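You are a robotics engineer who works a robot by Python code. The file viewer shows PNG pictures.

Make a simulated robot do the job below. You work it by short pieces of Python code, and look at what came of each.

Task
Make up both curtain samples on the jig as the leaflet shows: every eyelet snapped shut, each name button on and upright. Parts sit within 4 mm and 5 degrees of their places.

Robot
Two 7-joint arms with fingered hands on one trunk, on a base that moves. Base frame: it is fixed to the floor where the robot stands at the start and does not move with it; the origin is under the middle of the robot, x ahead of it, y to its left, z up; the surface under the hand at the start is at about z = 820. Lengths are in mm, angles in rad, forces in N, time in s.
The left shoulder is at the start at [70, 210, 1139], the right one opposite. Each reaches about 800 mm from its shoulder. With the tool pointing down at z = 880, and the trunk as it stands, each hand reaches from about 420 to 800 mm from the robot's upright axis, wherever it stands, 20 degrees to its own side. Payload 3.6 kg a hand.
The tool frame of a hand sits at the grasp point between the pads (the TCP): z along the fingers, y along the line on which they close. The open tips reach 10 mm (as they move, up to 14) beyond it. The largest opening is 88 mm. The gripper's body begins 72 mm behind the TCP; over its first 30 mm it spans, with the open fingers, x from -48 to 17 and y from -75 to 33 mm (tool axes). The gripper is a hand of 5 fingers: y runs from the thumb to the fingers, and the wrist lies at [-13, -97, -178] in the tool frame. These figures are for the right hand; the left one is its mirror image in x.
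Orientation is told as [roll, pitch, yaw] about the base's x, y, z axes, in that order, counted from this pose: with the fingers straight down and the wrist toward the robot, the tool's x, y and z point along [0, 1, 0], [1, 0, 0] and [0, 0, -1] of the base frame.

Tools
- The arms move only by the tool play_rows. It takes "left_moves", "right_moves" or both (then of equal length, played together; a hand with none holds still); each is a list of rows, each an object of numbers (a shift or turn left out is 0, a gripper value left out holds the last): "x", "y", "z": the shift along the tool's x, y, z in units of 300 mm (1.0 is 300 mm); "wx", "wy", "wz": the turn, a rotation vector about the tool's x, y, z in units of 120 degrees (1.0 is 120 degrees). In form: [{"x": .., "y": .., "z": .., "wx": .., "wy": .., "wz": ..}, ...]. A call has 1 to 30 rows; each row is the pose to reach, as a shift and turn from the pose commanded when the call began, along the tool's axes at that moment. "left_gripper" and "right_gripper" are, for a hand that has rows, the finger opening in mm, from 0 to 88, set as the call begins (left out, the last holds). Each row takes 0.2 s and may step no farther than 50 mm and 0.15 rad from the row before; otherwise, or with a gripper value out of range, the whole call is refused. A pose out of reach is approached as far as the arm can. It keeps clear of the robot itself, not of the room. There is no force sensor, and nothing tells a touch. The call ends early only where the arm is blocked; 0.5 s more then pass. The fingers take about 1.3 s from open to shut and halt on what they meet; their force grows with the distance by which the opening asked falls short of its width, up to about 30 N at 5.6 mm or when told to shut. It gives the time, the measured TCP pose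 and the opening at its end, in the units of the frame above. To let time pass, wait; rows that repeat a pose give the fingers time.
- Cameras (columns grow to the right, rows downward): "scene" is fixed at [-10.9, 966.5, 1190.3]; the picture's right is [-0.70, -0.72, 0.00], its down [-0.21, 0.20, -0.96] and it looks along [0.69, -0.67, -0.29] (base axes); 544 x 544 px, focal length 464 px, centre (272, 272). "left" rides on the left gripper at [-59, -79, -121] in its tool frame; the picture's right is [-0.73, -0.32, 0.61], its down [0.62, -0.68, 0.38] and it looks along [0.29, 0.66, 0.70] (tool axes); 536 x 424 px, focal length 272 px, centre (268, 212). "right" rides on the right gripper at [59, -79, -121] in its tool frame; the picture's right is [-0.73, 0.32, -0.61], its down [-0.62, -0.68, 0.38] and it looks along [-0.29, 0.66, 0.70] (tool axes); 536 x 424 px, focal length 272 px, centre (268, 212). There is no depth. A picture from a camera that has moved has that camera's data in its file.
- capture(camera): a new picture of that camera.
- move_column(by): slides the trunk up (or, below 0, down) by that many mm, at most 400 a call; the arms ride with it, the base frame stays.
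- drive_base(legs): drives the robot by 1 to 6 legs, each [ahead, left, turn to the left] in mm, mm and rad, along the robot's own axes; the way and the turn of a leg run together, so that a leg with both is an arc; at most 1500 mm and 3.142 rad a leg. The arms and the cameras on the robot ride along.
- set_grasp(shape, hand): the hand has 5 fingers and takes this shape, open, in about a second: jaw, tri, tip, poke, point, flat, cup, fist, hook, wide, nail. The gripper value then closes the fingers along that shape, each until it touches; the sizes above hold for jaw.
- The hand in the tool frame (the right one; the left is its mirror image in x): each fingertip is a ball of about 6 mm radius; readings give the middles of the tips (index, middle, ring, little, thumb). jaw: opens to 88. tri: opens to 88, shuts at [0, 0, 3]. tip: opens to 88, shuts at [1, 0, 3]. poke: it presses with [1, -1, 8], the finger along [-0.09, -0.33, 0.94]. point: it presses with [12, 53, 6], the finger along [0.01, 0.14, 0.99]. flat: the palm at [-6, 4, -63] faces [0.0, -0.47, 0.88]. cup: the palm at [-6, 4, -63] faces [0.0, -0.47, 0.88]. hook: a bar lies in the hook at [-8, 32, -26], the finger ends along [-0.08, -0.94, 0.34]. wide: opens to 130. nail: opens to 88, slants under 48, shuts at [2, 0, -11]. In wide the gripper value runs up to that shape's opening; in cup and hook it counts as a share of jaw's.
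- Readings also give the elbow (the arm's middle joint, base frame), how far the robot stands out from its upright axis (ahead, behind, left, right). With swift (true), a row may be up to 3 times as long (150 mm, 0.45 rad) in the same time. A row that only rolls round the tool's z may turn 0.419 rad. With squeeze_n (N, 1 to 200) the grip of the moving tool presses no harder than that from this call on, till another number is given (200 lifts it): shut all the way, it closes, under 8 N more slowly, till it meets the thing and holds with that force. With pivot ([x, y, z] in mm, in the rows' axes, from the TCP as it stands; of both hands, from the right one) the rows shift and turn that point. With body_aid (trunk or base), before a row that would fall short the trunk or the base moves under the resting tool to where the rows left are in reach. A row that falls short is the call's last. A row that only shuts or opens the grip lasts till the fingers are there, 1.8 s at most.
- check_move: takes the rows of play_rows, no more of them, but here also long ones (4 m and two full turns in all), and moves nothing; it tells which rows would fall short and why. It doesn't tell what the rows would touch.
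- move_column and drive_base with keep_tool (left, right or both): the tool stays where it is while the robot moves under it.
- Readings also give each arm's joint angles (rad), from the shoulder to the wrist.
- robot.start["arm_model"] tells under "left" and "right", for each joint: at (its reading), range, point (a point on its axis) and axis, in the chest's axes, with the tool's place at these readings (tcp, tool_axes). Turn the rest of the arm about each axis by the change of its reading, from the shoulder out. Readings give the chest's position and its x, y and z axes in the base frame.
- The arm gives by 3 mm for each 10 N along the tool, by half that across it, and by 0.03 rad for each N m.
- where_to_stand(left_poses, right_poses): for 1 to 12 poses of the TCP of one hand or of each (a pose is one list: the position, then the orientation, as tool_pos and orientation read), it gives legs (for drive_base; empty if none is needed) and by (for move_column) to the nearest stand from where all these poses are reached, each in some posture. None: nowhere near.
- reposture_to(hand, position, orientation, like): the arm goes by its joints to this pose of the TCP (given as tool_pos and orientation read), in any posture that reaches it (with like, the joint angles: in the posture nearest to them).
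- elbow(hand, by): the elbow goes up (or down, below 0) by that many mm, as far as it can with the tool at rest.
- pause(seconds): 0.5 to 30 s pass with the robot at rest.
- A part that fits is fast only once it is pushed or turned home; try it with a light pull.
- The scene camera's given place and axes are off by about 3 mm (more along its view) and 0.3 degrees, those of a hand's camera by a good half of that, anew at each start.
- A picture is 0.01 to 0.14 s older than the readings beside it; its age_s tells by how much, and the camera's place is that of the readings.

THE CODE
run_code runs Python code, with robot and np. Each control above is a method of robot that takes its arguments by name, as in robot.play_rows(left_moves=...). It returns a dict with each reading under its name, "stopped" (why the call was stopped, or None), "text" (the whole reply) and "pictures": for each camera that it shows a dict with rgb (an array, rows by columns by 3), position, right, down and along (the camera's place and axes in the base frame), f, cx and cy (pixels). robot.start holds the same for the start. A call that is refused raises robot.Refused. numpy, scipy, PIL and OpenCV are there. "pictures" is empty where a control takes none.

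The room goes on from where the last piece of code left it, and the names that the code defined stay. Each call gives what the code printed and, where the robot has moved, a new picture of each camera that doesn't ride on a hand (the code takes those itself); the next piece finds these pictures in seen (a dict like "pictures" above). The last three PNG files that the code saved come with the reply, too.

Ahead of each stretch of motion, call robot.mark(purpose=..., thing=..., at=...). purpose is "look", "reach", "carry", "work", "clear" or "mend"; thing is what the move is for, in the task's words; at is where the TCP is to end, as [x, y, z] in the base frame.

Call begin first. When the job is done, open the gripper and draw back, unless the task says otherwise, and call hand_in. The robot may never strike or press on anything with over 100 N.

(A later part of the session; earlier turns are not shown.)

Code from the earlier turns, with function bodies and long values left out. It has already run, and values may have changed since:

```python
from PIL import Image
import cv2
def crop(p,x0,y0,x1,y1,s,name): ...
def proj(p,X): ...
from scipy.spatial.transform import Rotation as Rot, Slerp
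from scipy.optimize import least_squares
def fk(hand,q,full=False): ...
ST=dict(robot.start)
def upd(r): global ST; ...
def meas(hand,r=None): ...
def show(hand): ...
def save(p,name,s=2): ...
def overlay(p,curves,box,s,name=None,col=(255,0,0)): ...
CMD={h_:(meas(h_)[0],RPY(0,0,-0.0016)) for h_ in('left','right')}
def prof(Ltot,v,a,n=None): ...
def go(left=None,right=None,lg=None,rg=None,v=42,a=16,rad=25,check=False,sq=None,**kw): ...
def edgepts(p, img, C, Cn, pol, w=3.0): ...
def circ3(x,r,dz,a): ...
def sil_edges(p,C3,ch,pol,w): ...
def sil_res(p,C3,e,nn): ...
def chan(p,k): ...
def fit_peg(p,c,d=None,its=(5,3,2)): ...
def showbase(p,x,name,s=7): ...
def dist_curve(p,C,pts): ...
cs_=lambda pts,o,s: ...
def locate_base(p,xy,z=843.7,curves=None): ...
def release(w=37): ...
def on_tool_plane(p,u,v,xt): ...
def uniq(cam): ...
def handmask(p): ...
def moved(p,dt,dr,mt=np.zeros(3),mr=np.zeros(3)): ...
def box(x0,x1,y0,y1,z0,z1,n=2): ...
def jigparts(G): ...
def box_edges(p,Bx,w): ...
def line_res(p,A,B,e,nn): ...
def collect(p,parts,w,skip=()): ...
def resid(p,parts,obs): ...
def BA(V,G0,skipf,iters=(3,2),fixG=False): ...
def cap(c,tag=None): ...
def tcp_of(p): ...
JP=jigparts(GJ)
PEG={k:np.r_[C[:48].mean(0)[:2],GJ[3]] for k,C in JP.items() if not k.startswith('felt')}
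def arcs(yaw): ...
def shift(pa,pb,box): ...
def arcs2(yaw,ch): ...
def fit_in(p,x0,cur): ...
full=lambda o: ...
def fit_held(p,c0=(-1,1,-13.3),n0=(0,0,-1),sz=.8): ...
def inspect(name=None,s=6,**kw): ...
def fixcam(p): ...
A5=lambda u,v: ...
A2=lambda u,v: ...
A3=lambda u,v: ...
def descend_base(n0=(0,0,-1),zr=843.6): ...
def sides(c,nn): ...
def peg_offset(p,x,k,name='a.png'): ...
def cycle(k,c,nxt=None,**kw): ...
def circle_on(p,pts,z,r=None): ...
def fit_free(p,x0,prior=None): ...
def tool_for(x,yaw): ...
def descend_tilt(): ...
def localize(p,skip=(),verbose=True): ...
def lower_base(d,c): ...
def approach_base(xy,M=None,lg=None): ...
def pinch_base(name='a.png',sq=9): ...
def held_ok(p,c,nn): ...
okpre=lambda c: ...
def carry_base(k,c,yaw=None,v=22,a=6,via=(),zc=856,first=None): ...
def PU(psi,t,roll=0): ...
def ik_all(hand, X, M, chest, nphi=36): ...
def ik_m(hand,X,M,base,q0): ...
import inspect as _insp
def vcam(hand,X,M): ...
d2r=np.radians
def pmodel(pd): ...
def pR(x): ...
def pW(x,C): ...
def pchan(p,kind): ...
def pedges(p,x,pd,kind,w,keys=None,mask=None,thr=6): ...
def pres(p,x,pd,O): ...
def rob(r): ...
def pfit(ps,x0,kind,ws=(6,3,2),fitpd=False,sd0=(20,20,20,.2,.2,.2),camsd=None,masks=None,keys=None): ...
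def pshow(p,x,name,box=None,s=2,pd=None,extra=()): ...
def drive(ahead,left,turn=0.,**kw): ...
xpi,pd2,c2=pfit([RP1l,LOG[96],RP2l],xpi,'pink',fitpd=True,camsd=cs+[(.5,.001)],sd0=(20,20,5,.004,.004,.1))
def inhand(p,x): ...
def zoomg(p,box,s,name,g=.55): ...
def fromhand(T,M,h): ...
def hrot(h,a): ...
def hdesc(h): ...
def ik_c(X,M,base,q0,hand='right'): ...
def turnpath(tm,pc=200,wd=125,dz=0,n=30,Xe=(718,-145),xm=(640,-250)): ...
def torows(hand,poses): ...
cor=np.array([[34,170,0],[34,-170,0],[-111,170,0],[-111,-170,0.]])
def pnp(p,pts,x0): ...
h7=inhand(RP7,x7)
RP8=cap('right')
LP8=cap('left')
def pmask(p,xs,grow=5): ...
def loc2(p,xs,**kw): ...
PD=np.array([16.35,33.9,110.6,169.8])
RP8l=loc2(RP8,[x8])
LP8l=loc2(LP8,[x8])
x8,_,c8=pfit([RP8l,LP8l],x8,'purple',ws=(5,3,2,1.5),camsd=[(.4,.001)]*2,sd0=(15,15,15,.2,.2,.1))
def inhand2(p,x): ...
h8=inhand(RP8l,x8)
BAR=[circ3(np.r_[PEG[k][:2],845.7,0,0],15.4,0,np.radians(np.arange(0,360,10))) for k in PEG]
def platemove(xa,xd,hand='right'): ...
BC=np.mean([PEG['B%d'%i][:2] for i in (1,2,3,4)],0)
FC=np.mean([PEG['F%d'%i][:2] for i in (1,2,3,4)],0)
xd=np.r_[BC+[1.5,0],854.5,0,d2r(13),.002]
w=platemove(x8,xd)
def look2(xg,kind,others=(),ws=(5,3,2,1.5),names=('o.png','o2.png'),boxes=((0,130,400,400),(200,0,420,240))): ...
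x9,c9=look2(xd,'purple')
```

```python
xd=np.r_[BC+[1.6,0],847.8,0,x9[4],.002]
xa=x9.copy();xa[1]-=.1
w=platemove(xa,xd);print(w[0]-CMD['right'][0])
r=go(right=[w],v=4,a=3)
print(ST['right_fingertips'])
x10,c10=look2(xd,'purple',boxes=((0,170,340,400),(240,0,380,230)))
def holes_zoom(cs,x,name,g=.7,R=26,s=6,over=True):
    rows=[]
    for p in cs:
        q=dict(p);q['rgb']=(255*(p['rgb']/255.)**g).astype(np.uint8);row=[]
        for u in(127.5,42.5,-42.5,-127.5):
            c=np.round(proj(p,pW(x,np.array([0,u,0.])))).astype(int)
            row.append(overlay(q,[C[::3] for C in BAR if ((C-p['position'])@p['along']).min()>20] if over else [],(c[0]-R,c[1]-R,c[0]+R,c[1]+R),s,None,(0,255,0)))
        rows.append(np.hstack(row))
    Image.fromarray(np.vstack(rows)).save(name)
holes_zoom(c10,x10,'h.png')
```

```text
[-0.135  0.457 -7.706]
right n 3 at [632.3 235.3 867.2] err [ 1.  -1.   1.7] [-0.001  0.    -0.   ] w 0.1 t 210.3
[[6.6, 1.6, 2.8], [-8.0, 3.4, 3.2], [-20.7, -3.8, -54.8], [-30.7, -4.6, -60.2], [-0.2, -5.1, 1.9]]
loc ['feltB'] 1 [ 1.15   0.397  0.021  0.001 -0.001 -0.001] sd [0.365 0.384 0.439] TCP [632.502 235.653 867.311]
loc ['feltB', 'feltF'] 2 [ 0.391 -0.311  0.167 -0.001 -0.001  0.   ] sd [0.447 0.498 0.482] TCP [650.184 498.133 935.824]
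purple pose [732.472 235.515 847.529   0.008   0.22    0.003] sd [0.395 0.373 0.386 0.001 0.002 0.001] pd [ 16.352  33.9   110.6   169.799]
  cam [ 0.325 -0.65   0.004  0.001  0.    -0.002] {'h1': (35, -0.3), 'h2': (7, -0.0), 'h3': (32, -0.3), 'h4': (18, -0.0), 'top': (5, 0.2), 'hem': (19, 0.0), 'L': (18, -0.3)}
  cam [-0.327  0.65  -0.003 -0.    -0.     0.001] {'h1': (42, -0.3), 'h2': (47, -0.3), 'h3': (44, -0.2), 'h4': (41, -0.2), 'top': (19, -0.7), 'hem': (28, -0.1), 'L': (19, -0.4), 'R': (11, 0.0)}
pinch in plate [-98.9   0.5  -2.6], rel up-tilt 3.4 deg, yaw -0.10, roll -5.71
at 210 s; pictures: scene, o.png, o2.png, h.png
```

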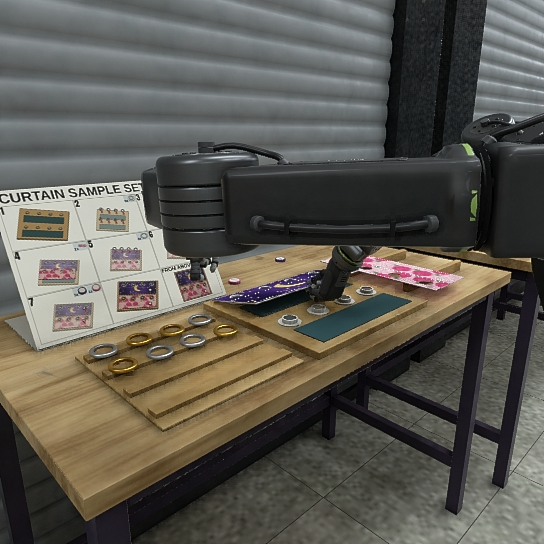

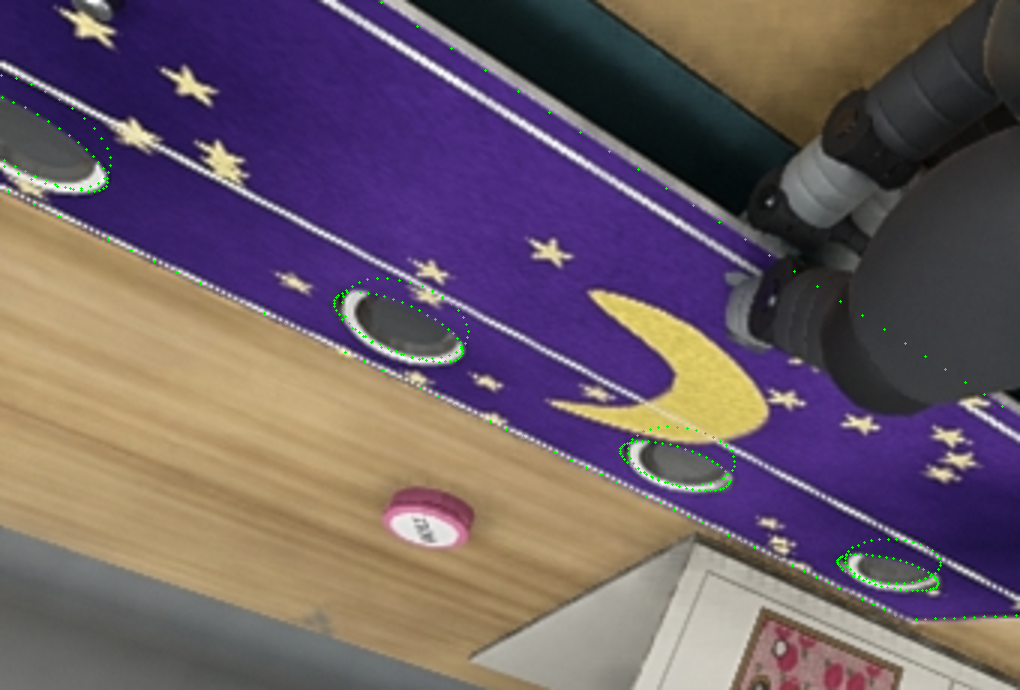

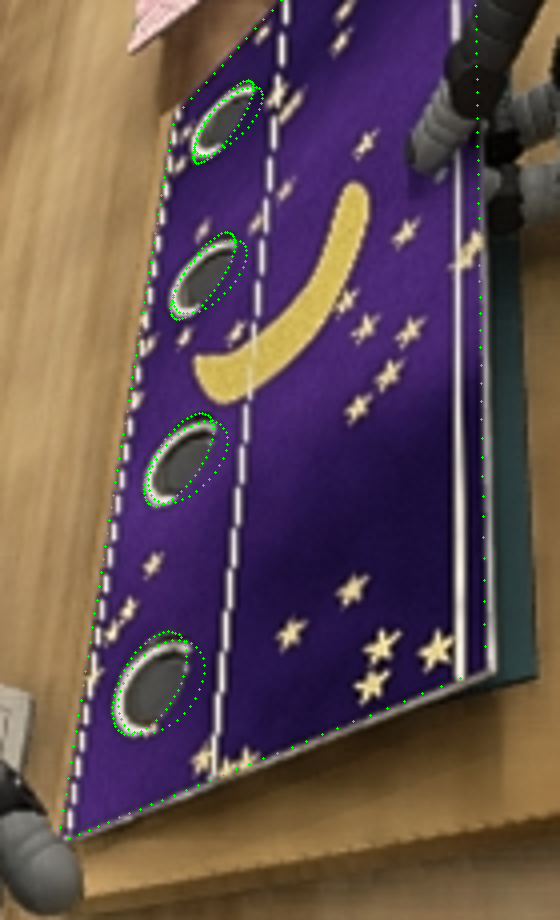

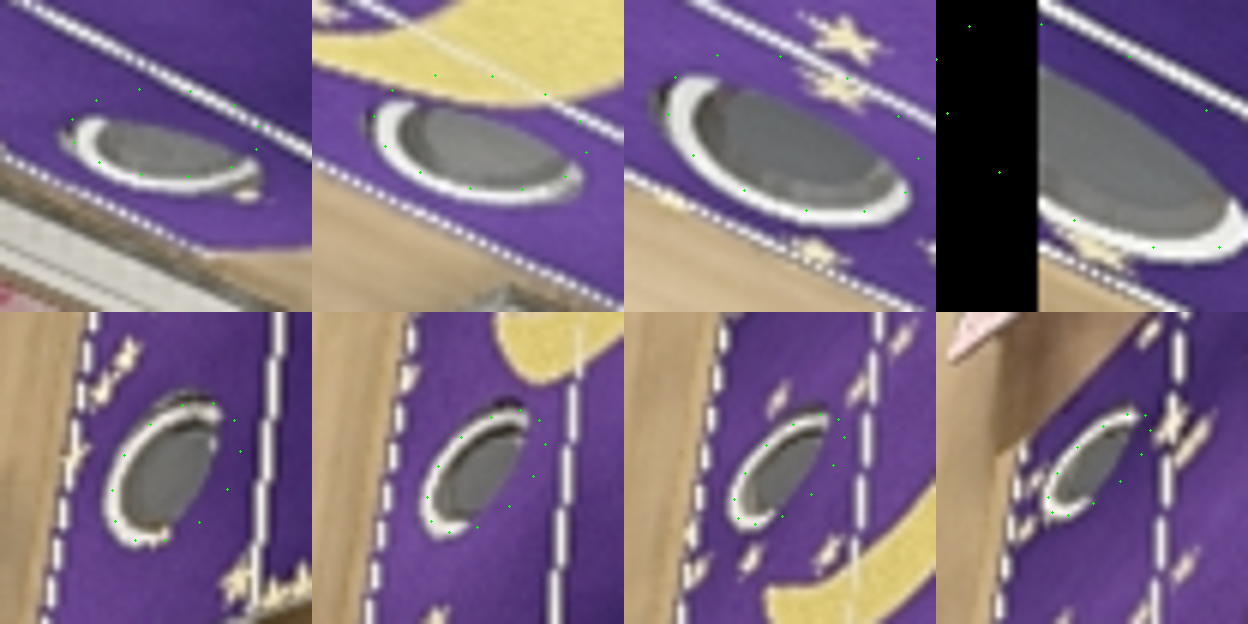

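```python
def inpoly(U,C):
    h=cv2.convexHull(C.astype(np.float32));return np.array([cv2.pointPolygonTest(h,(float(u[0]),float(u[1])),True) for u in U])
def plate_hides(p,x,X,mg=.8):
    # True where the point X is hidden behind the panel (or too near its edge)
    R=pR(x);o=R.T@(p['position']-x[:3]);Y=(X-x[:3])@R;s=o[2]/(o[2]-Y[:,2]);I=o+s[:,None]*(Y-o)
    hole=np.min([np.hypot(I[:,0],I[:,1]-u) for u in(127.5,42.5,-42.5,-127.5)],0)<PD[0]-mg
    ins=(I[:,0]<PD[1]+mg)&(I[:,0]>-PD[2]-mg)&(abs(I[:,1])<PD[3]+mg)
    return (Y[:,2]<0)&ins&~hole
RIMZ=845.7
def joint(ps,x0,kind,row,others=(),ws=(3,2,1.5),verbose=True):
    n=len(ps);z=np.r_[x0,np.zeros(6*n)];cams=lambda z:[moved(p,z[6+6*i:9+6*i],z[9+6*i:12+6*i]) for i,p in enumerate(ps)]
    a=np.radians(np.arange(0,360,7.5))
    for p in ps:pchan(p,kind);chan(p,'white');chan(p,'rmb');handmask(p)
    for w in ws:
        OB=[]
        for q in cams(z):
            H,W=q['rgb'].shape[:2];x=z[:6];O=[]
            for k,i,e,nn in pedges(q,x,PD,kind,w):
                if k[0]=='h':
                    C=pW(x,pmodel(PD)[k][0][i]);c=np.r_[PEG[row+k[1]][:2],RIMZ,0,0]
                    if len(C):
                        d=inpoly(proj(q,C),proj(q,np.r_[circ3(c,15.4,0,a),circ3(c,15.4,-8,a)]))
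                        far=((C-c[:3])@(c[:3]-q['position'])*1>0)
                        ok=~((C[:,2]<RIMZ+.3)&(d>-1.2)&far);i,e,nn=i[ok],e[ok],nn[ok]
                if k=='top':continue
                O.append((k,i,e,nn))
            Bs=[]
            for k in PEG:
                c=np.r_[PEG[k][:2],RIMZ,0,0]
                for r,dr,dz,pol in((12.6,.5,0,1),(15.45,.5,0,-1),(23.3,.5,-8.1,-1)):
                    C=circ3(c,r,dz,a)
                    if ((C-q['position'])@q['along']).min()<40:continue
                    u=proj(q,C);ok=(u[:,0]>4)&(u[:,0]<W-4)&(u[:,1]>4)&(u[:,1]<H-4)
                    if ok.sum()<4:continue
                    ok[ok]=handmask(q)[u[ok,1].astype(int),u[ok,0].astype(int)]==0
                    for xx in [x]+list(others):ok&=~plate_hides(q,xx,C,1.5)
                    far=((C-c[:3])[:,:2]@(c[:3]-q['position'])[:2])>0
                    if r==15.45:
                        if k[0]!=row:continue
                        ok&=far&(((C-x[:3])@pR(x))[:,2]>1.)
                    if r==23.3:
                        if k[0]==row or len(others):continue
                        ok&=inpoly(u,proj(q,circ3(c,15.4,0,a)))<-2
                    if ok.sum()<4:continue
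                    e,nn,st=edgepts(q,chan(q,'white'),C,circ3(c,r+dr,dz,a),pol,w);ok&=st>12
                    if ok.sum():Bs.append((k,r,C[ok],e[ok],nn[ok]))
            q2=dict(q);q2['_mask']=pmask(q,[x]+list(others));OF=collect(q2,JP,w,tuple(PEG))
            OB.append((O,Bs,OF))
        def f(z):
            r=[]
            for q,(O,Bs,OF) in zip(cams(z),OB):
                r+=[rob(pres(q,z[:6],PD,O)/.7),rob(resid(q,JP,OF)/1.)]+[rob(((proj(q,C)-e)*nn).sum(1)/(.7 if k[0]==row else 1.2)) for k,_,C,e,nn in Bs]
            return np.concatenate(r+[(z[:6]-x0)/np.r_[5,5,5,.05,.05,.05],z[6:]/np.tile([1.2]*3+[.003]*3,n)])
        s=least_squares(f,z,x_scale='jac');z=s.x
    sd=np.sqrt(np.diag(np.linalg.inv(s.jac.T@s.jac)));x=z[:6];cen=BC if row=='B' else FC
    print('rel',np.round(x[:2]-cen,2),'z %.1f'%x[2],'rpy',x[3:],'sd',sd[:6])
    if verbose:
        for i,(q,(O,Bs,OF)) in enumerate(zip(cams(z),OB)):
            print(' cam',z[6+6*i:12+6*i],{k:(len(i_),round(float(np.median(pres(q,x,PD,[(k,i_,e,nn)]))),1)) for k,i_,e,nn in O if len(i_)},[(k,r,len(C),round(float(np.median(((proj(q,C)-e)*nn).sum(1))),1)) for k,r,C,e,nn in Bs])
    return x,cams(z)
x10j,c10j=joint(c10,x10,'purple','B')
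for c in c10: joint([c],x10,'purple','B',verbose=False)
holes_zoom(c10j,x10j,'h.png')
```

```text
Traceback (most recent call last):
  File "code104", line 61, in <module>
    x10j,c10j=joint(c10,x10,'purple','B')
              ~~~~~^^^^^^^^^^^^^^^^^^^^^^
  File "code104", line 20, in joint
    C=pW(x,pmodel(PD)[k][0][i]);c=np.r_[PEG[row+k[1]][:2],RIMZ,0,0]
                                        ~~~^^^^^^^^^^
KeyError: 'Be'
at 210 s; pictures: none, as the robot has not moved
```

```python
src=_insp.getsource(joint).replace("if k[0]=='h':","if k[0]=='h' and k!='hem':");exec(src);JOINT_SRC=src
x10j,c10j=joint(c10,x10,'purple','B')
for c in c10: joint([c],x10,'purple','B',verbose=False)
holes_zoom(c10j,x10j,'h.png')
```

```text
rel [ 1.86 -1.14] z 846.4 rpy [0.007 0.228 0.004] sd [0.211 0.152 0.141 0.001 0.002 0.002]
 cam [ 1.307 -0.914 -1.163  0.     0.003  0.   ] {'h1': (33, -0.2), 'h2': (6, -0.5), 'h3': (30, -0.1), 'h4': (15, -0.2), 'hem': (19, 0.0), 'L': (17, -0.4)} [('F3', 12.6, 38, -0.3), ('F3', 23.3, 45, 0.3), ('F4', 23.3, 6, -0.3), ('B1', 12.6, 25, 0.1), ('B1', 15.45, 8, -0.5), ('B3', 12.6, 28, 0.0), ('B3', 15.45, 15, -0.2), ('B4', 12.6, 13, 0.2), ('B4', 15.45, 8, 0.1)]
 cam [ 0.234 -0.898 -0.423 -0.     0.002  0.   ] {'h1': (30, -0.5), 'h2': (32, 0.0), 'h3': (32, 0.0), 'h4': (32, -0.1), 'hem': (28, -0.1), 'L': (18, -0.4), 'R': (11, 0.2)} [('F1', 12.6, 48, -0.1), ('F1', 23.3, 39, 0.5), ('F2', 12.6, 46, -0.1), ('F2', 23.3, 35, 0.1), ('B1', 12.6, 28, 0.1), ('B1', 15.45, 8, -0.4), ('B2', 12.6, 29, 0.0), ('B2', 15.45, 11, -0.5), ('B3', 12.6, 30, 0.2), ('B3', 15.45, 11, -0.5), ('B4', 12.6, 31, 0.1), ('B4', 15.45, 12, -0.6)]
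rel [ 2.9  -0.81] z 845.9 rpy [0.007 0.22  0.006] sd [0.406 0.194 0.237 0.002 0.003 0.004]
rel [ 2.71 -3.44] z 844.8 rpy [0.002 0.226 0.001] sd [0.577 0.939 0.711 0.002 0.006 0.002]
at 210 s; pictures: h.png
```

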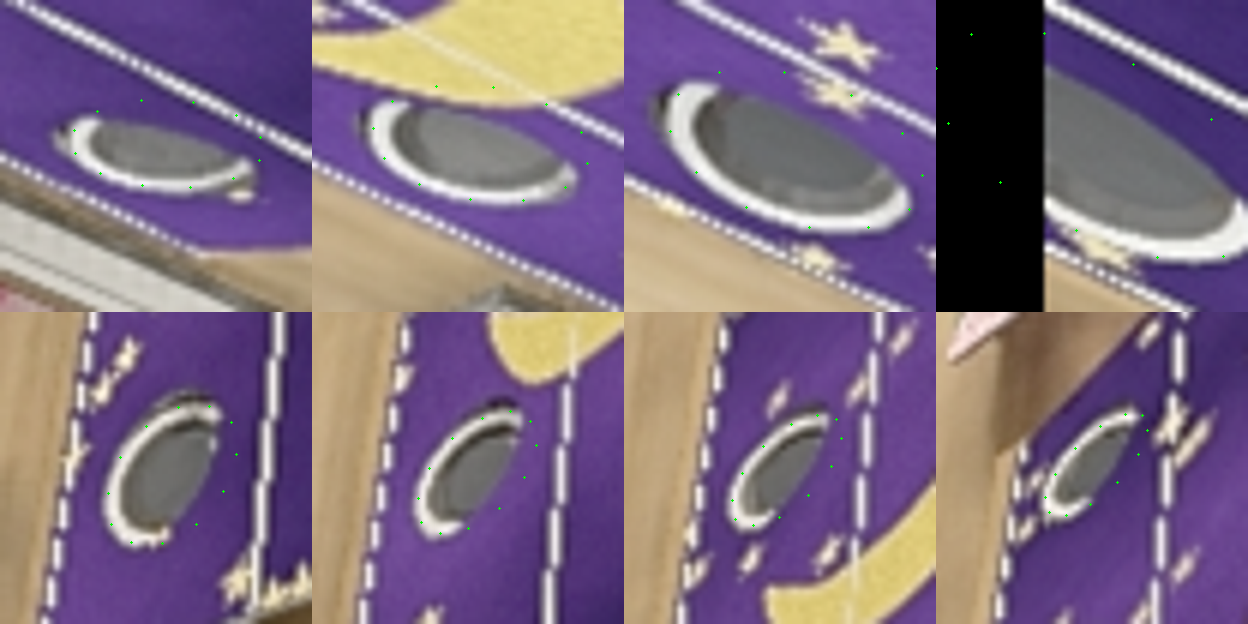

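```python
X,M=CMD['right'];pin=X+3*M[:,2]
def atpin(p,M): return (p-3*M[:,2],M)
Ry=lambda a:Rot.from_rotvec([0,a,0]).as_matrix();Rx=lambda a:Rot.from_rotvec([a,0,0]).as_matrix();Rz=lambda a:Rot.from_rotvec([0,0,a]).as_matrix()
M1=Rx(-.005)@M
w1=atpin(pin+[-2.2,1.0,-.5],M1);w2=atpin(pin+[-3.4,1.0,-6.3],Ry(d2r(16))@M1)
print(w2)
robot.mark(purpose='carry',thing='purple curtain panel',at=list(w2[0]))
P=[w1]+[atpin(pin+[-2.2-1.2*s,1.0,-.5-5.8*s],Ry(d2r(16*s))@M1) for s in (.1,.28,.5,.72,.9,1.)]
def rows_go(hand,P,**kw):
    r=upd(robot.play_rows(**{hand+'_moves':torows(hand,P)},**kw));CMD[hand]=P[-1];X,M=meas(hand)
    print(hand,'at',X,'err',np.round(X-P[-1][0],1),np.round(Rot.from_matrix(M@P[-1][1].T).as_rotvec(),3),'w',r[hand+'_grip_width'],r[hand+'_fingertips'],'t',r['clock']);return r
r=rows_go('right',P)
RP11=cap('right');LP11=cap('left')
xg=np.r_[BC,843.7,0,d2r(10),.002]
x11,c11=joint([RP11,LP11],xg,'purple','B',ws=(4,3,2,1.5))
holes_zoom(c11,x11,'h.png',over=False);save(RP11,'r.png');crop(LP11,220,0,440,240,4,'l.png')
```

```text
(array([628.264, 237.259, 859.995]), array([[-0.045, -0.526,  0.85 ],
       [-0.995,  0.102,  0.01 ],
       [-0.092, -0.845, -0.527]]))
right at [628.7 237.6 860.7] err [0.4 0.3 0.7] [ 0.001 -0.001  0.002] w 0.1 [[6.6, 3.3, 4.5], [-7.7, 4.6, 3.6], [-20.7, -3.8, -54.8], [-30.7, -4.6, -60.2], [-0.2, -5.1, 1.9]] t 212.4
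rel [-0.7  -0.15] z 843.5 rpy [ 0.001  0.186 -0.   ] sd [0.181 0.129 0.14  0.001 0.003 0.001]
 cam [ 0.943  0.506 -0.163 -0.001 -0.002 -0.003] {'h1': (23, -0.1), 'h3': (26, 0.2), 'hem': (19, 0.0), 'L': (21, 0.1)} [('F3', 12.6, 48, -0.4), ('F3', 23.3, 47, 0.7), ('F4', 12.6, 6, -0.0), ('F4', 23.3, 6, 0.1), ('B1', 12.6, 47, -0.1), ('B1', 15.45, 19, -0.2), ('B2', 15.45, 5, -0.0), ('B3', 12.6, 48, -0.3), ('B3', 15.45, 24, -0.0)]
 cam [-0.774 -0.2    2.122  0.003 -0.001  0.003] {'h1': (20, -0.6), 'h2': (23, -0.1), 'h3': (25, 0.0), 'h4': (26, -0.2), 'hem': (29, -0.2), 'L': (20, -0.1), 'R': (11, 0.0)} [('F1', 12.6, 48, -0.2), ('F1', 23.3, 40, 0.3), ('F2', 12.6, 47, -0.2), ('F2', 23.3, 35, 0.0), ('F3', 23.3, 3, -0.3), ('B1', 12.6, 48, -0.0), ('B1', 15.45, 22, -0.2), ('B2', 12.6, 46, -0.0), ('B2', 15.45, 20, -0.3), ('B3', 12.6, 45, 0.2), ('B3', 15.45, 19, -0.3), ('B4', 12.6, 47, 0.2), ('B4', 15.45, 17, -0.6)]
at 212 s; pictures: scene, h.png, r.png, l.png
```

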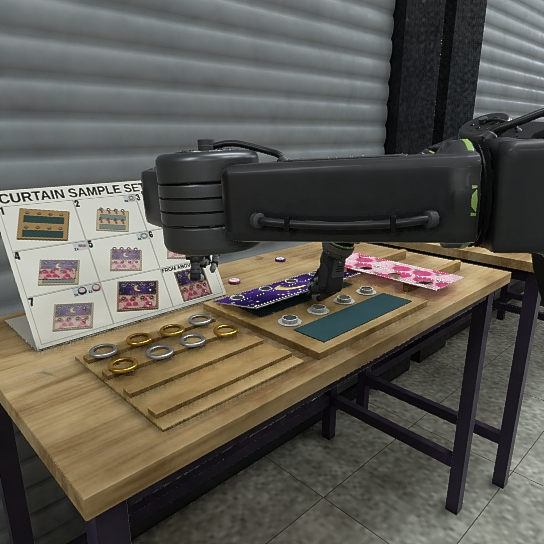

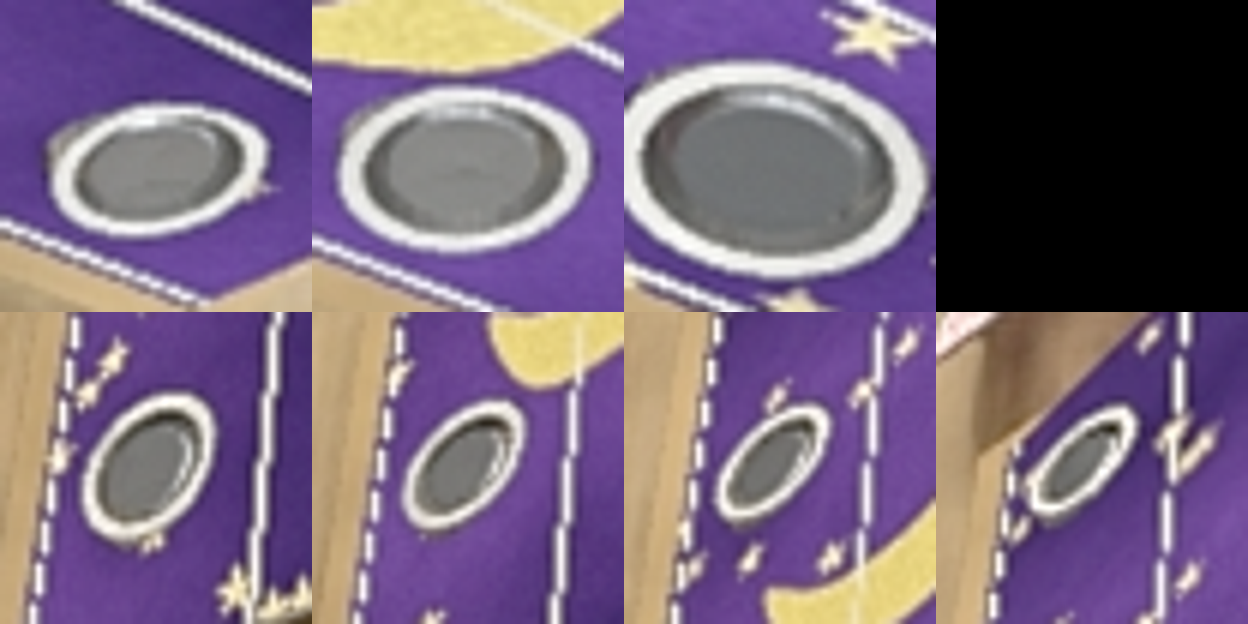

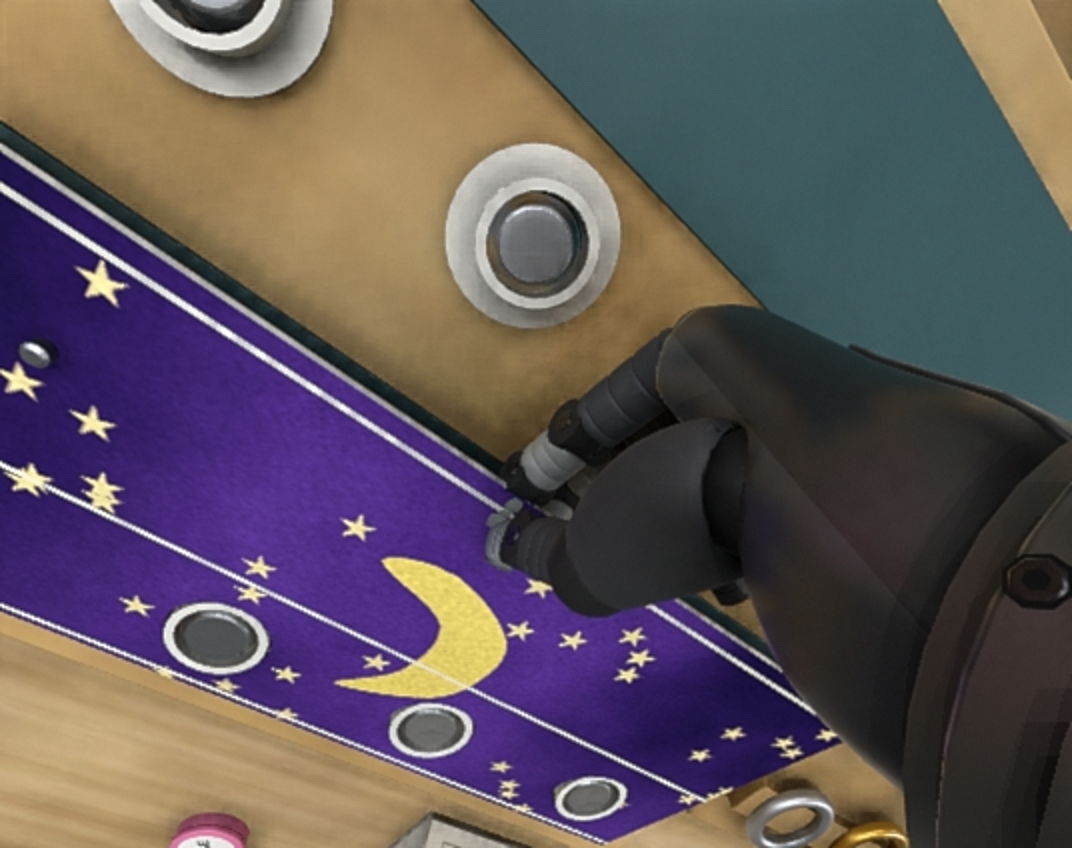

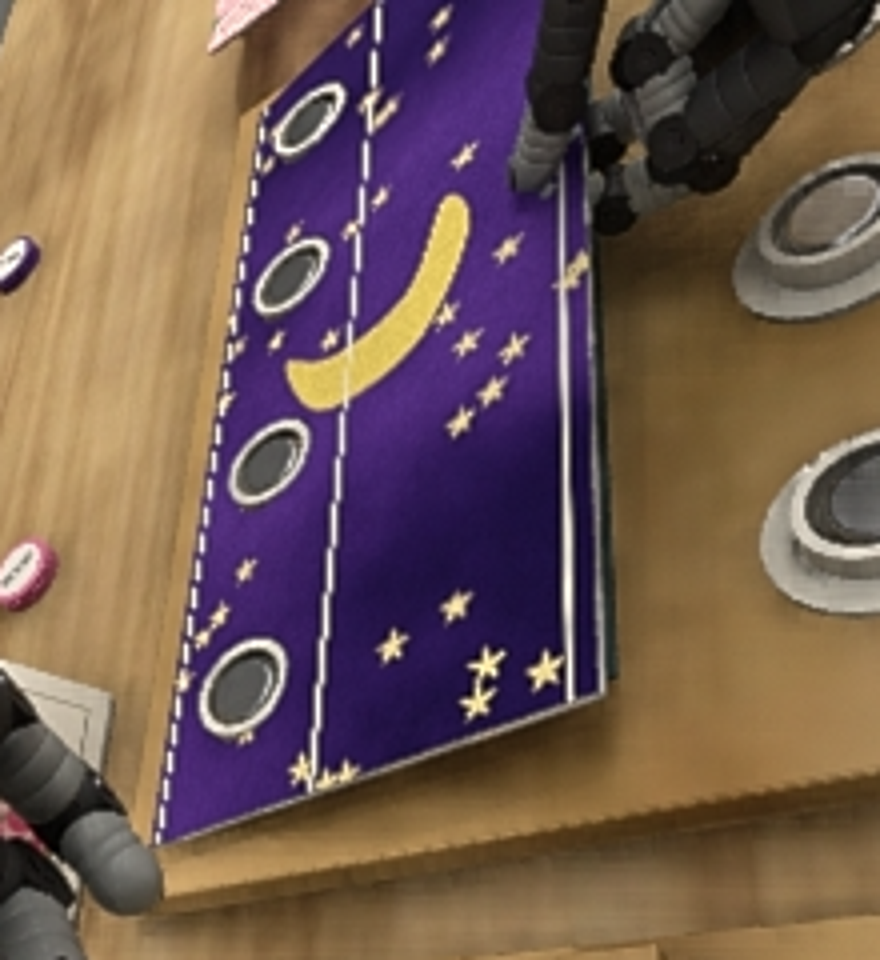

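```python
X,M=CMD['right']
robot.mark(purpose='clear',thing='purple curtain panel',at=list(X+[-34,0,55]))
P=[(X+d,M) for d in np.array([[0,0,0],[-1,0,0],[-5,0,0],[-11,0,0],[-18,0,.5],[-25,0,2],[-31,0,10],[-34,0,26],[-34,0,45],[-34,0,55]],float)]
r=rows_go('right',P,right_gripper=8)
RP12=cap('right');LP12=cap('left')
xg=np.r_[BC,839.6,0,0,.002]
x12,c12=joint([RP12,LP12],xg,'purple','B',ws=(4,3,2,1.5))
holes_zoom(c12,x12,'h.png',over=False);save(RP12,'r.png');crop(LP12,220,0,440,240,4,'l.png')
```

```text
right at [595.1 236.1 916.2] err [ 0.8 -1.2  1.2] [ 0.002  0.002 -0.   ] w 10.3 [[7.6, 9.9, 3.3], [-7.5, 9.8, 3.3], [-20.8, -6.7, -47.1], [-29.7, -6.9, -51.9], [-0.3, -11.2, 2.4]] t 215.9
rel [1.27 0.03] z 838.7 rpy [0.003 0.015 0.004] sd [0.193 0.14  0.159 0.001 0.004 0.001]
 cam [ 1.335 -1.249 -1.718 -0.003 -0.004 -0.003] {'h2': (16, 0.2), 'h3': (17, -0.1), 'h4': (20, -0.4), 'hem': (29, -0.0), 'L': (21, -0.3)} [('F3', 12.6, 47, -0.2), ('F3', 23.3, 43, 0.3), ('F4', 12.6, 36, 0.2), ('F4', 23.3, 29, -0.4), ('B1', 12.6, 32, 0.1), ('B1', 15.45, 24, -0.2), ('B2', 12.6, 26, -0.3), ('B2', 15.45, 13, -0.3), ('B3', 12.6, 47, -0.1), ('B3', 15.45, 24, -0.4), ('B4', 12.6, 25, -0.1), ('B4', 15.45, 7, 0.0)]
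 cam [ 0.29  -0.737  0.824  0.001  0.001  0.001] {'h1': (16, -0.5), 'h2': (22, 0.2), 'h3': (23, 0.1), 'h4': (24, 0.1), 'hem': (46, -0.1), 'L': (22, -0.2), 'R': (14, -0.0)} [('F1', 12.6, 48, -0.2), ('F1', 23.3, 40, 0.5), ('F2', 12.6, 48, -0.1), ('F2', 23.3, 36, 0.1), ('F3', 12.6, 13, -0.1), ('F3', 23.3, 24, 0.3), ('B1', 12.6, 45, -0.1), ('B1', 15.45, 24, -0.1), ('B2', 12.6, 46, 0.1), ('B2', 15.45, 24, -0.2), ('B3', 12.6, 48, 0.3), ('B3', 15.45, 23, -0.3), ('B4', 12.6, 47, 0.3), ('B4', 15.45, 22, -0.3)]
at 216 s; pictures: scene, h.png, r.png, l.png
```

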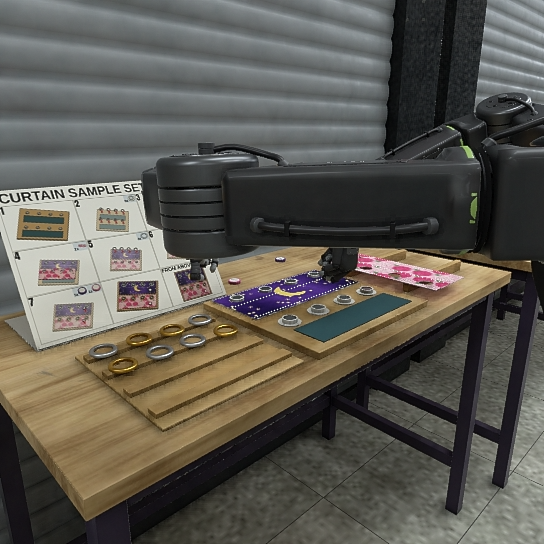

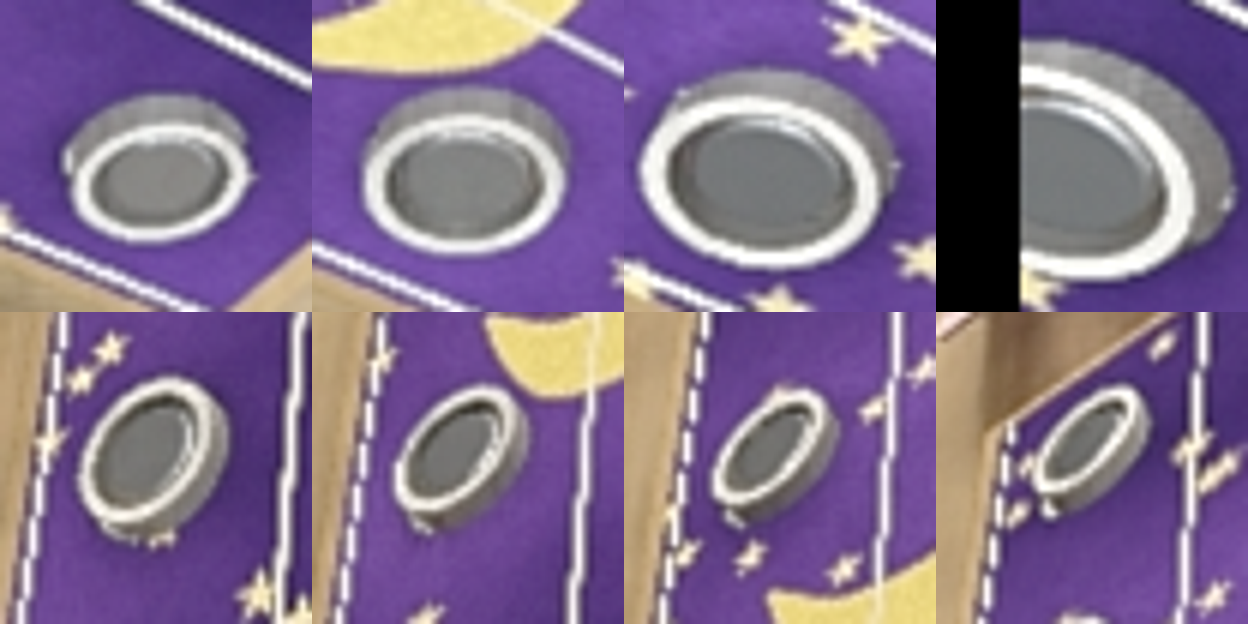

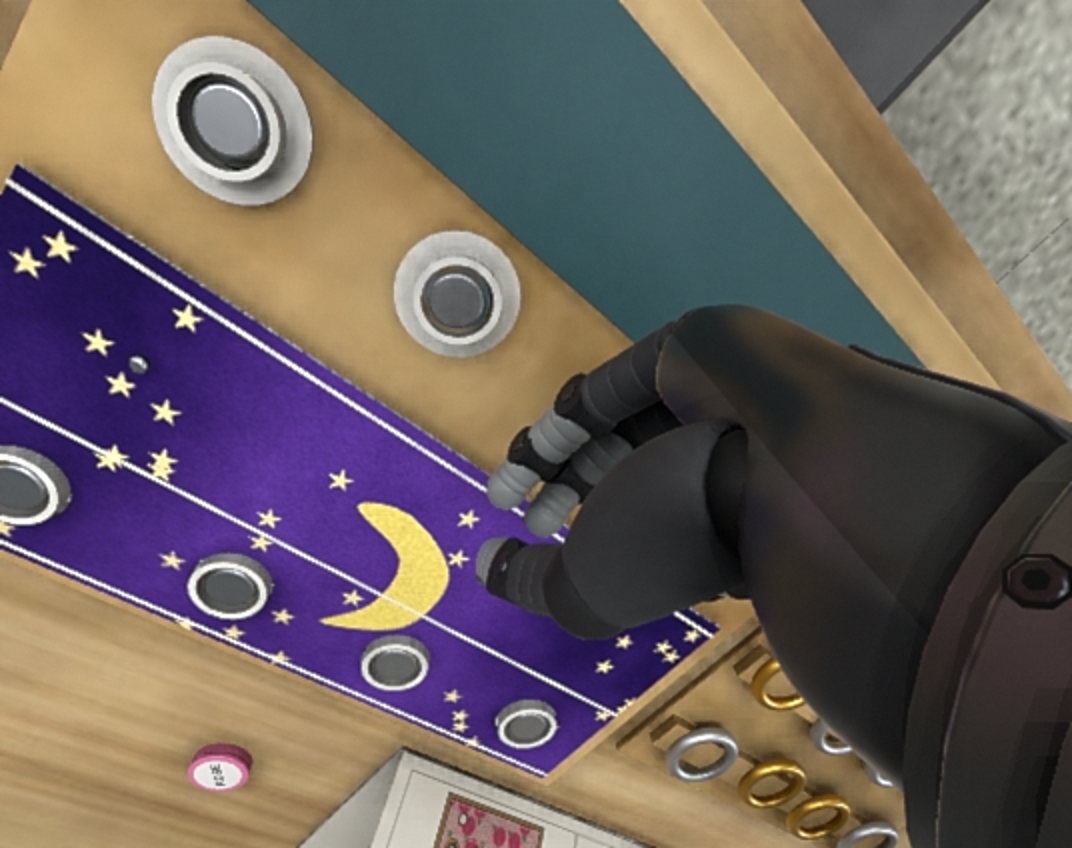

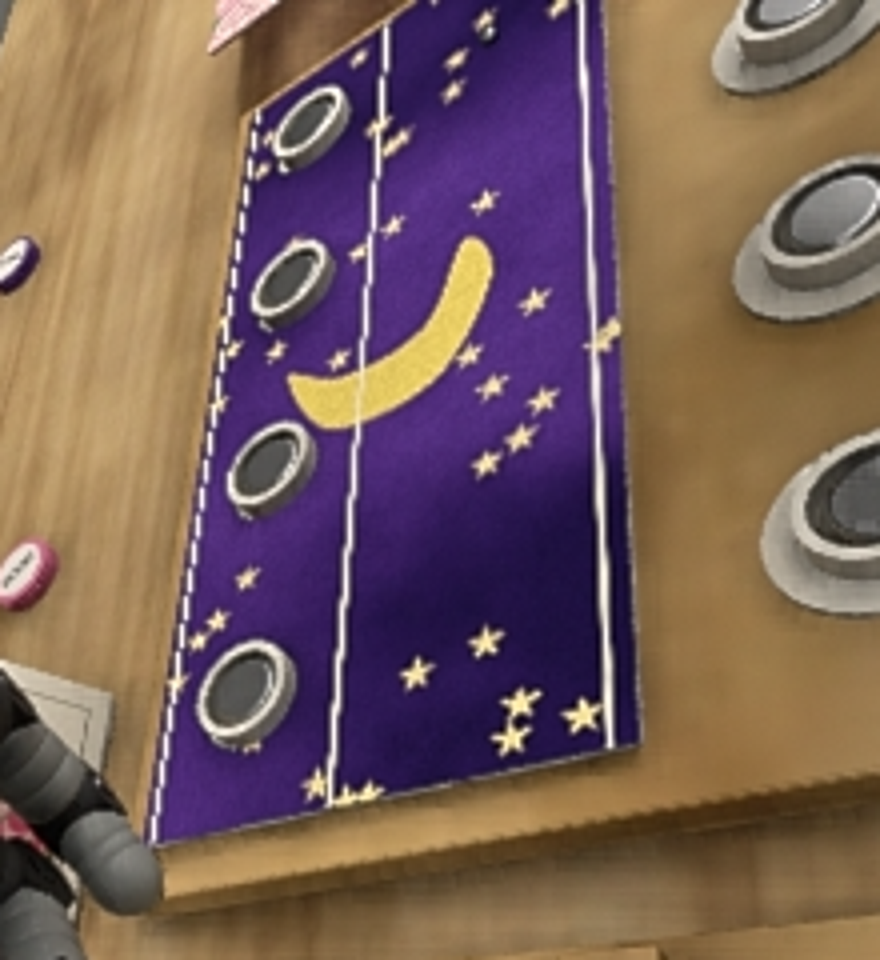

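```python
show('right')
qa=np.array(ST['right_joint angles']);ch=np.array(ST['chest position'])
Mr=PU(d2r(90.1),d2r(26));Xt=np.array([619-80,-160+205,935.])
m,qb=ik_c(Xt,Mr,np.r_[ch,0],np.array([1.64,.95,-2.12,1.42,-.92,.95,-1.41]));print(m,qb)
def jpath(hand,qa,qb,Xt,Mt,n):
    s=prof(1.,1/(n-3),1/(n-3)/3,n);Xa,Ma=fk(hand,qa);Xb,Mb=fk(hand,qb);X0,M0=CMD[hand];P=[]
    ra=Rot.from_matrix(M0@Ma.T).as_rotvec();rb=Rot.from_matrix(Mt@Mb.T).as_rotvec()
    for t in s:
        X,M=fk(hand,qa+t*(qb-qa));P.append((X+(1-t)*(X0-Xa)+t*(Xt-Xb),Rot.from_rotvec((1-t)*ra+t*rb).as_matrix()@M))
    return P
P=jpath('right',qa,qb,Xt,Mr,16)
for i,(X,M) in enumerate(P):print(np.round(X),np.round(M[:,2],2),round(np.linalg.norm(X-P[i-1][0])),round(Rot.from_matrix(M.T@P[i-1][1]).magnitude(),2))
r=robot.check_move(right_moves=torows('right',P));print(r['text'])
```

```text
right [595.1, 236.1, 916.2] [-0.176, 1.003, 2.947] w 10.3 q [1.854, 0.483, -2.1, 1.726, 1.401, -0.955, -1.759] elb [355.1, 4.3, 1206.9] chest [9.6, 336.3, 1142.7] t 215.9
0.21770357789077943 [ 1.823  1.055 -2.085  1.417 -0.916  1.196 -1.42 ]
[602. 238. 919.] [ 0.87  0.03 -0.5 ] 203 1.61
[623. 239. 931.] [ 0.91  0.07 -0.41] 25 0.11
[652. 239. 956.] [ 0.95  0.15 -0.26] 38 0.18
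[678. 240. 987.] [ 0.97  0.24 -0.08] 40 0.2
[ 693.  239. 1016.] [0.93 0.35 0.08] 33 0.19
[ 698.  238. 1042.] [0.87 0.46 0.2 ] 26 0.18
[ 693.  236. 1059.] [0.77 0.57 0.29] 18 0.17
[ 682.  231. 1067.] [0.66 0.68 0.32] 15 0.17
[ 665.  223. 1065.] [0.54 0.79 0.3 ] 19 0.17
[ 645.  209. 1052.] [0.42 0.88 0.23] 27 0.17
[ 624.  188. 1031.] [0.3  0.94 0.12] 37 0.17
[ 601.  158. 1005.] [ 0.2   0.98 -0.02] 46 0.18
[577. 119. 976.] [ 0.12  0.98 -0.18] 54 0.19
[557.  80. 952.] [ 0.05  0.94 -0.33] 50 0.16
[544.  54. 939.] [ 0.01  0.91 -0.41] 32 0.1
[539.  45. 935.] [-0.    0.9  -0.44] 11 0.03
every row is in reach
right fingertips at the last pose, as now bent (base frame): [[546.0, 43.0, 926.0], [531.0, 43.0, 926.0], [518.0, 5.0, 962.0], [509.0, 1.0, 965.0], [539.0, 51.0, 945.0]]
at 216 s; pictures: scene
```

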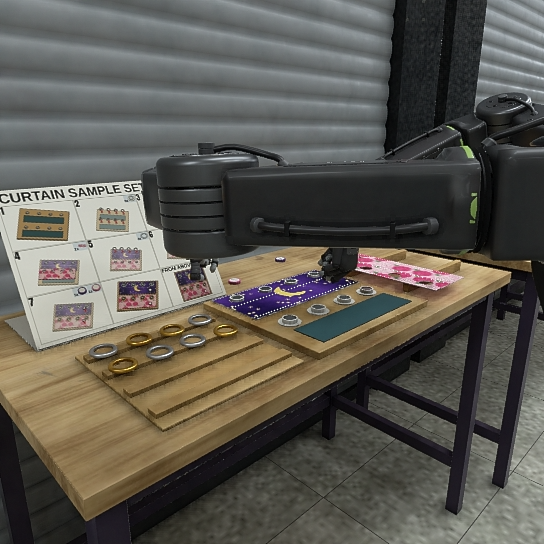

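```python
P=jpath('right',qa,qb,Xt,Mr,21)
print(max(Rot.from_matrix(P[i][1].T@P[i-1][1]).magnitude() for i in range(1,21)),max(np.linalg.norm(P[i][0]-P[i-1][0]) for i in range(1,21)))
r=robot.check_move(right_moves=torows('right',P));print(r['text'].split('\n')[0])
if 'every row' in r['text']:
    robot.mark(purpose='reach',thing='pink curtain panel',at=[618,-115,854])
    r=rows_go('right',P,right_gripper=15);show('right')
    if ST['right_joint angles'][5]>0 and np.linalg.norm(meas('right')[0]-Xt)<6:
        r=drive(80,-205)
        RQ1=cap('right');save(RQ1,'r.png')
```

```text
0.15168210951815014 41.83162629727548
every row is in reach
Traceback (most recent call last):
  File "code109", line 6, in <module>
    r=rows_go('right',P,right_gripper=15);show('right')
  File "code106", line 10, in rows_go
    r=upd(robot.play_rows(**{hand+'_moves':torows(hand,P)},**kw));CMD[hand]=P[-1];X,M=meas(hand)
          ~~~~~~~~~~~~~~~^^^^^^^^^^^^^^^^^^^^^^^^^^^^^^^^^^^^^^^
Refused: row 4 steps farther than a row can; nothing moved
at 216 s; pictures: scene
```

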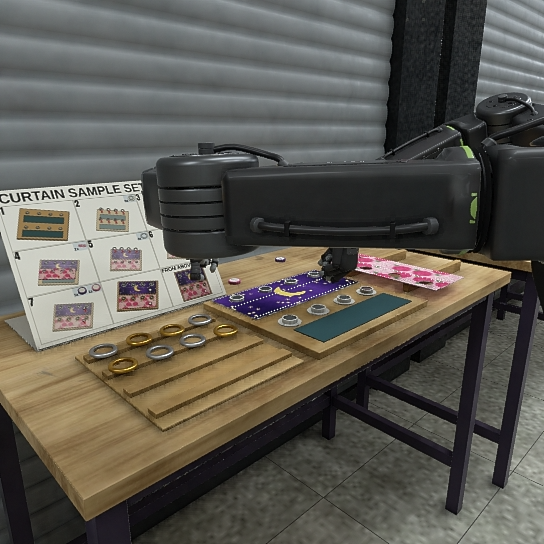

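```python
P=jpath('right',qa,qb,Xt,Mr,22)
r=robot.check_move(right_moves=torows('right',P));print(r['text'].split('\n')[0])
if 'every row' in r['text']:
    robot.mark(purpose='reach',thing='pink curtain panel',at=[618,-115,854])
    r=rows_go('right',P,right_gripper=15);show('right')
    if ST['right_joint angles'][5]>0 and np.linalg.norm(meas('right')[0]-Xt)<6:
        r=drive(80,-205)
        RQ1=cap('right');save(RQ1,'r.png')
```

```text
every row is in reach
right at [538.3  44.5 936.1] err [-0.7 -0.5  1.1] [-0.004 -0.001  0.   ] w 16.3 [[6.7, 14.2, 2.9], [-8.0, 12.8, 3.5], [-20.8, -6.7, -47.1], [-29.7, -6.9, -51.9], [-0.3, -14.2, 1.5]] t 221.6
right [538.3, 44.5, 936.1] [0.003, 1.113, -1.566] w 16.3 q [1.986, 1.004, -2.335, 1.424, -0.777, 1.121, -1.494] elb [251.3, -120.7, 1198.3] chest [9.5, 336.1, 1143.5] t 221.6
left cmd [728.313 295.53  935.   ] meas [728.189 294.336 935.314]
right cmd [ 618.715 -159.163  935.   ] meas [ 618.593 -159.287  935.828]
chest [88.9, 132.0, 1142.8] dyaw 0.00015487536330447565 t 223.9
at 224 s; pictures: scene, r.png
```

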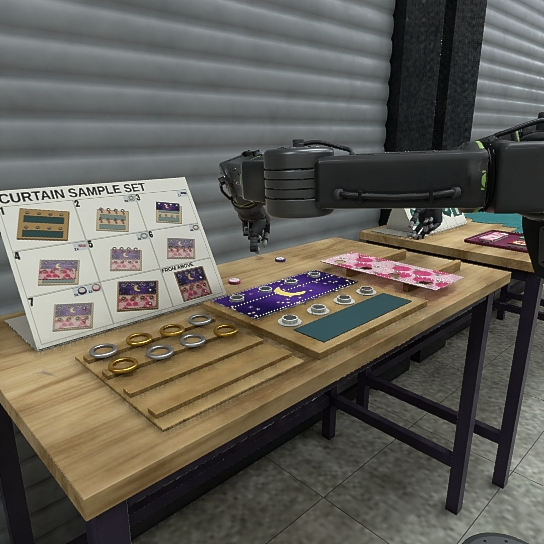

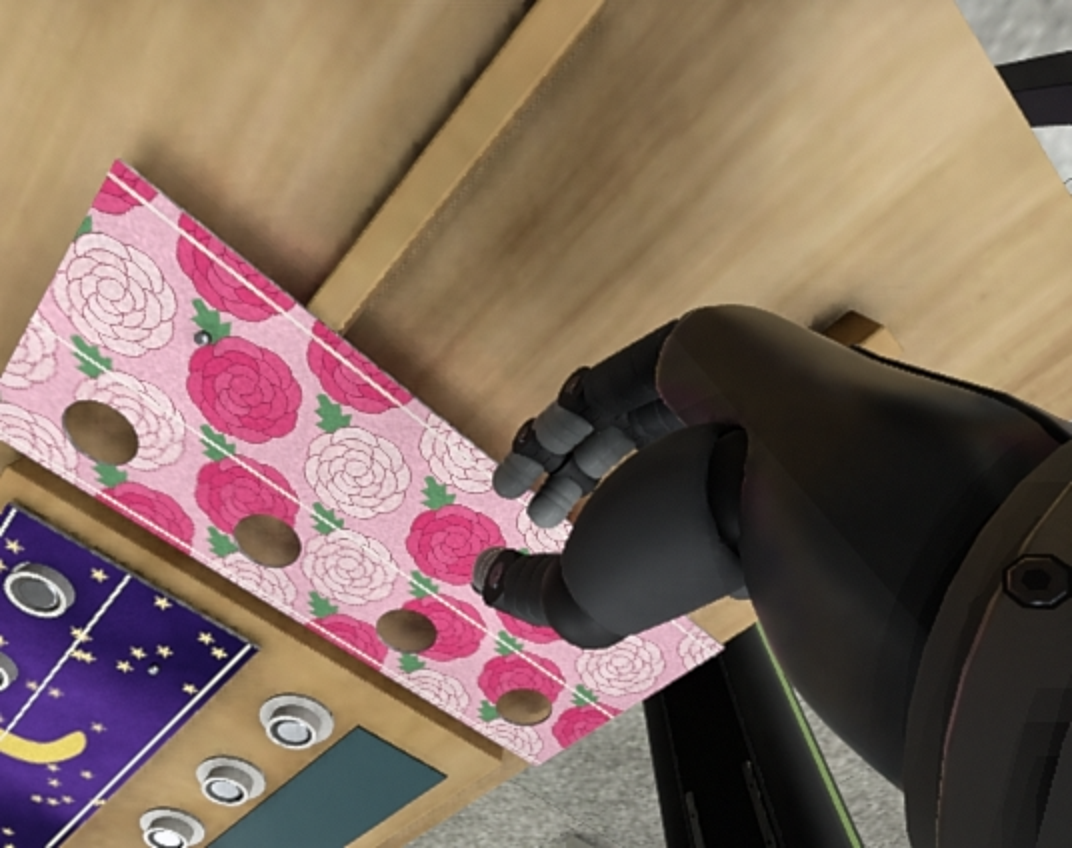

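```python
xP=x12.copy()
PDs={'purple':PD.copy(),'pink':np.array([15.7,35.2,111.2,170.7])};PD=PDs['pink']
xq,_,cq=pfit([RQ1],xpi,'pink',camsd=[(.01,.0001)],sd0=(3,3,3,.004,.004,.01))
print('hem mid',pW(xq,np.array([-111.2,0,0])),pW(xpi,np.array([-111.2,0,0])))
for b in [(-30,340),(-70,340),(-30,400),(-70,400),(-110,380),(0,400)]:
    print(b,[(round(m,2),np.round(q,2)) for m,q in [ik_c(X,PU(0,d2r(t),d2r(ro)),np.r_[b,1143,0],np.array([1.6,.4,-2.1,1.6,-2.4,1,1.7])) for X,t,ro in (((476,235,905),12,0),((470,235,868),17,6),((440,235,862),32,6))]])
Mr=PU(d2r(90.1),d2r(26))
WP=[(np.array([618.3,-152,858.]),Mr),(np.array([618.3,-140,853.]),Mr),(np.array([618.3,-114.5,852.7]),Mr)]
WT=[(np.array([618.3,-114,905]),PU(d2r(90),d2r(12))),(np.array([625,-50,912.]),PU(d2r(45),d2r(14))),(np.array([630,0,912.]),PU(0,d2r(14)))]
r=go(right=WP+WT,v=60,a=60,check=True)
```

```text
pink pose [616.557 -16.809 850.214   0.002  -0.005   1.574] sd [0.106 0.144 0.124 0.001 0.002 0.002] pd [ 15.702  35.201 111.2   170.699]
  cam [ 0. -0. -0. -0. -0. -0.] {'h1': (12, -0.3), 'h2': (31, 0.1), 'h3': (48, -0.2), 'h4': (48, -0.0), 'top': (46, 0.1), 'hem': (29, 0.0), 'L': (30, -0.1), 'R': (20, -0.2)}
hem mid [ 616.899 -128.006  849.622] [ 618.469 -128.591  849.298]
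(-30, 340) [(np.float64(0.23), array([ 1.85,  0.48, -2.26,  2.19, -2.47,  1.19,  2.04])), (np.float64(0.3), array([ 1.72,  0.54, -2.21,  2.15, -2.5 ,  1.11,  2.04])), (np.float64(0.3), array([ 1.68,  0.61, -2.07,  2.14, -2.14,  1.12,  1.78]))]
(-70, 340) [(np.float64(0.3), array([ 1.81,  0.49, -2.22,  2.04, -2.43,  1.11,  1.92])), (np.float64(0.37), array([ 1.69,  0.54, -2.15,  2.  , -2.44,  1.04,  1.91])), (np.float64(0.38), array([ 1.71,  0.57, -2.09,  1.99, -2.05,  1.03,  1.68]))]
(-30, 400) [(np.float64(0.24), array([ 1.78,  0.75, -2.22,  2.26, -2.56,  1.17,  1.85])), (np.float64(0.3), array([ 1.64,  0.81, -2.13,  2.21, -2.56,  1.09,  1.83])), (np.float64(0.32), array([ 1.71,  0.82, -2.11,  2.2 , -2.16,  1.07,  1.65]))]
(-70, 400) [(np.float64(0.34), array([ 1.78,  0.72, -2.2 ,  2.11, -2.5 ,  1.08,  1.78])), (np.float64(0.38), array([ 1.65,  0.76, -2.12,  2.06, -2.48,  1.  ,  1.75])), (np.float64(0.41), array([ 1.71,  0.76, -2.1 ,  2.04, -2.07,  1.01,  1.54]))]
(-110, 380) [(np.float64(0.38), array([ 1.74,  0.62, -2.13,  1.93, -2.43,  1.03,  1.7 ])), (np.float64(0.46), array([ 1.65,  0.65, -2.1 ,  1.89, -2.39,  0.94,  1.7 ])), (np.float64(0.45), array([ 1.71,  0.65, -2.08,  1.87, -1.98,  0.96,  1.47]))]
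(0, 400) [(np.float64(0.15), array([ 1.84,  0.74, -2.3 ,  2.36, -2.6 ,  1.22,  1.96])), (np.float64(0.2), array([ 1.62,  0.84, -2.15,  2.31, -2.62,  1.16,  1.88])), (np.float64(0.21), array([ 1.7 ,  0.85, -2.12,  2.31, -2.22,  1.11,  1.72]))]
every row is in reach
right fingertips at the last pose, as now bent (base frame): [[629.0, -7.0, 898.0], [630.0, 8.0, 899.0], [585.0, 21.0, 930.0], [581.0, 30.0, 932.0], [635.0, 0.0, 926.0]]
at 224 s; pictures: scene
```

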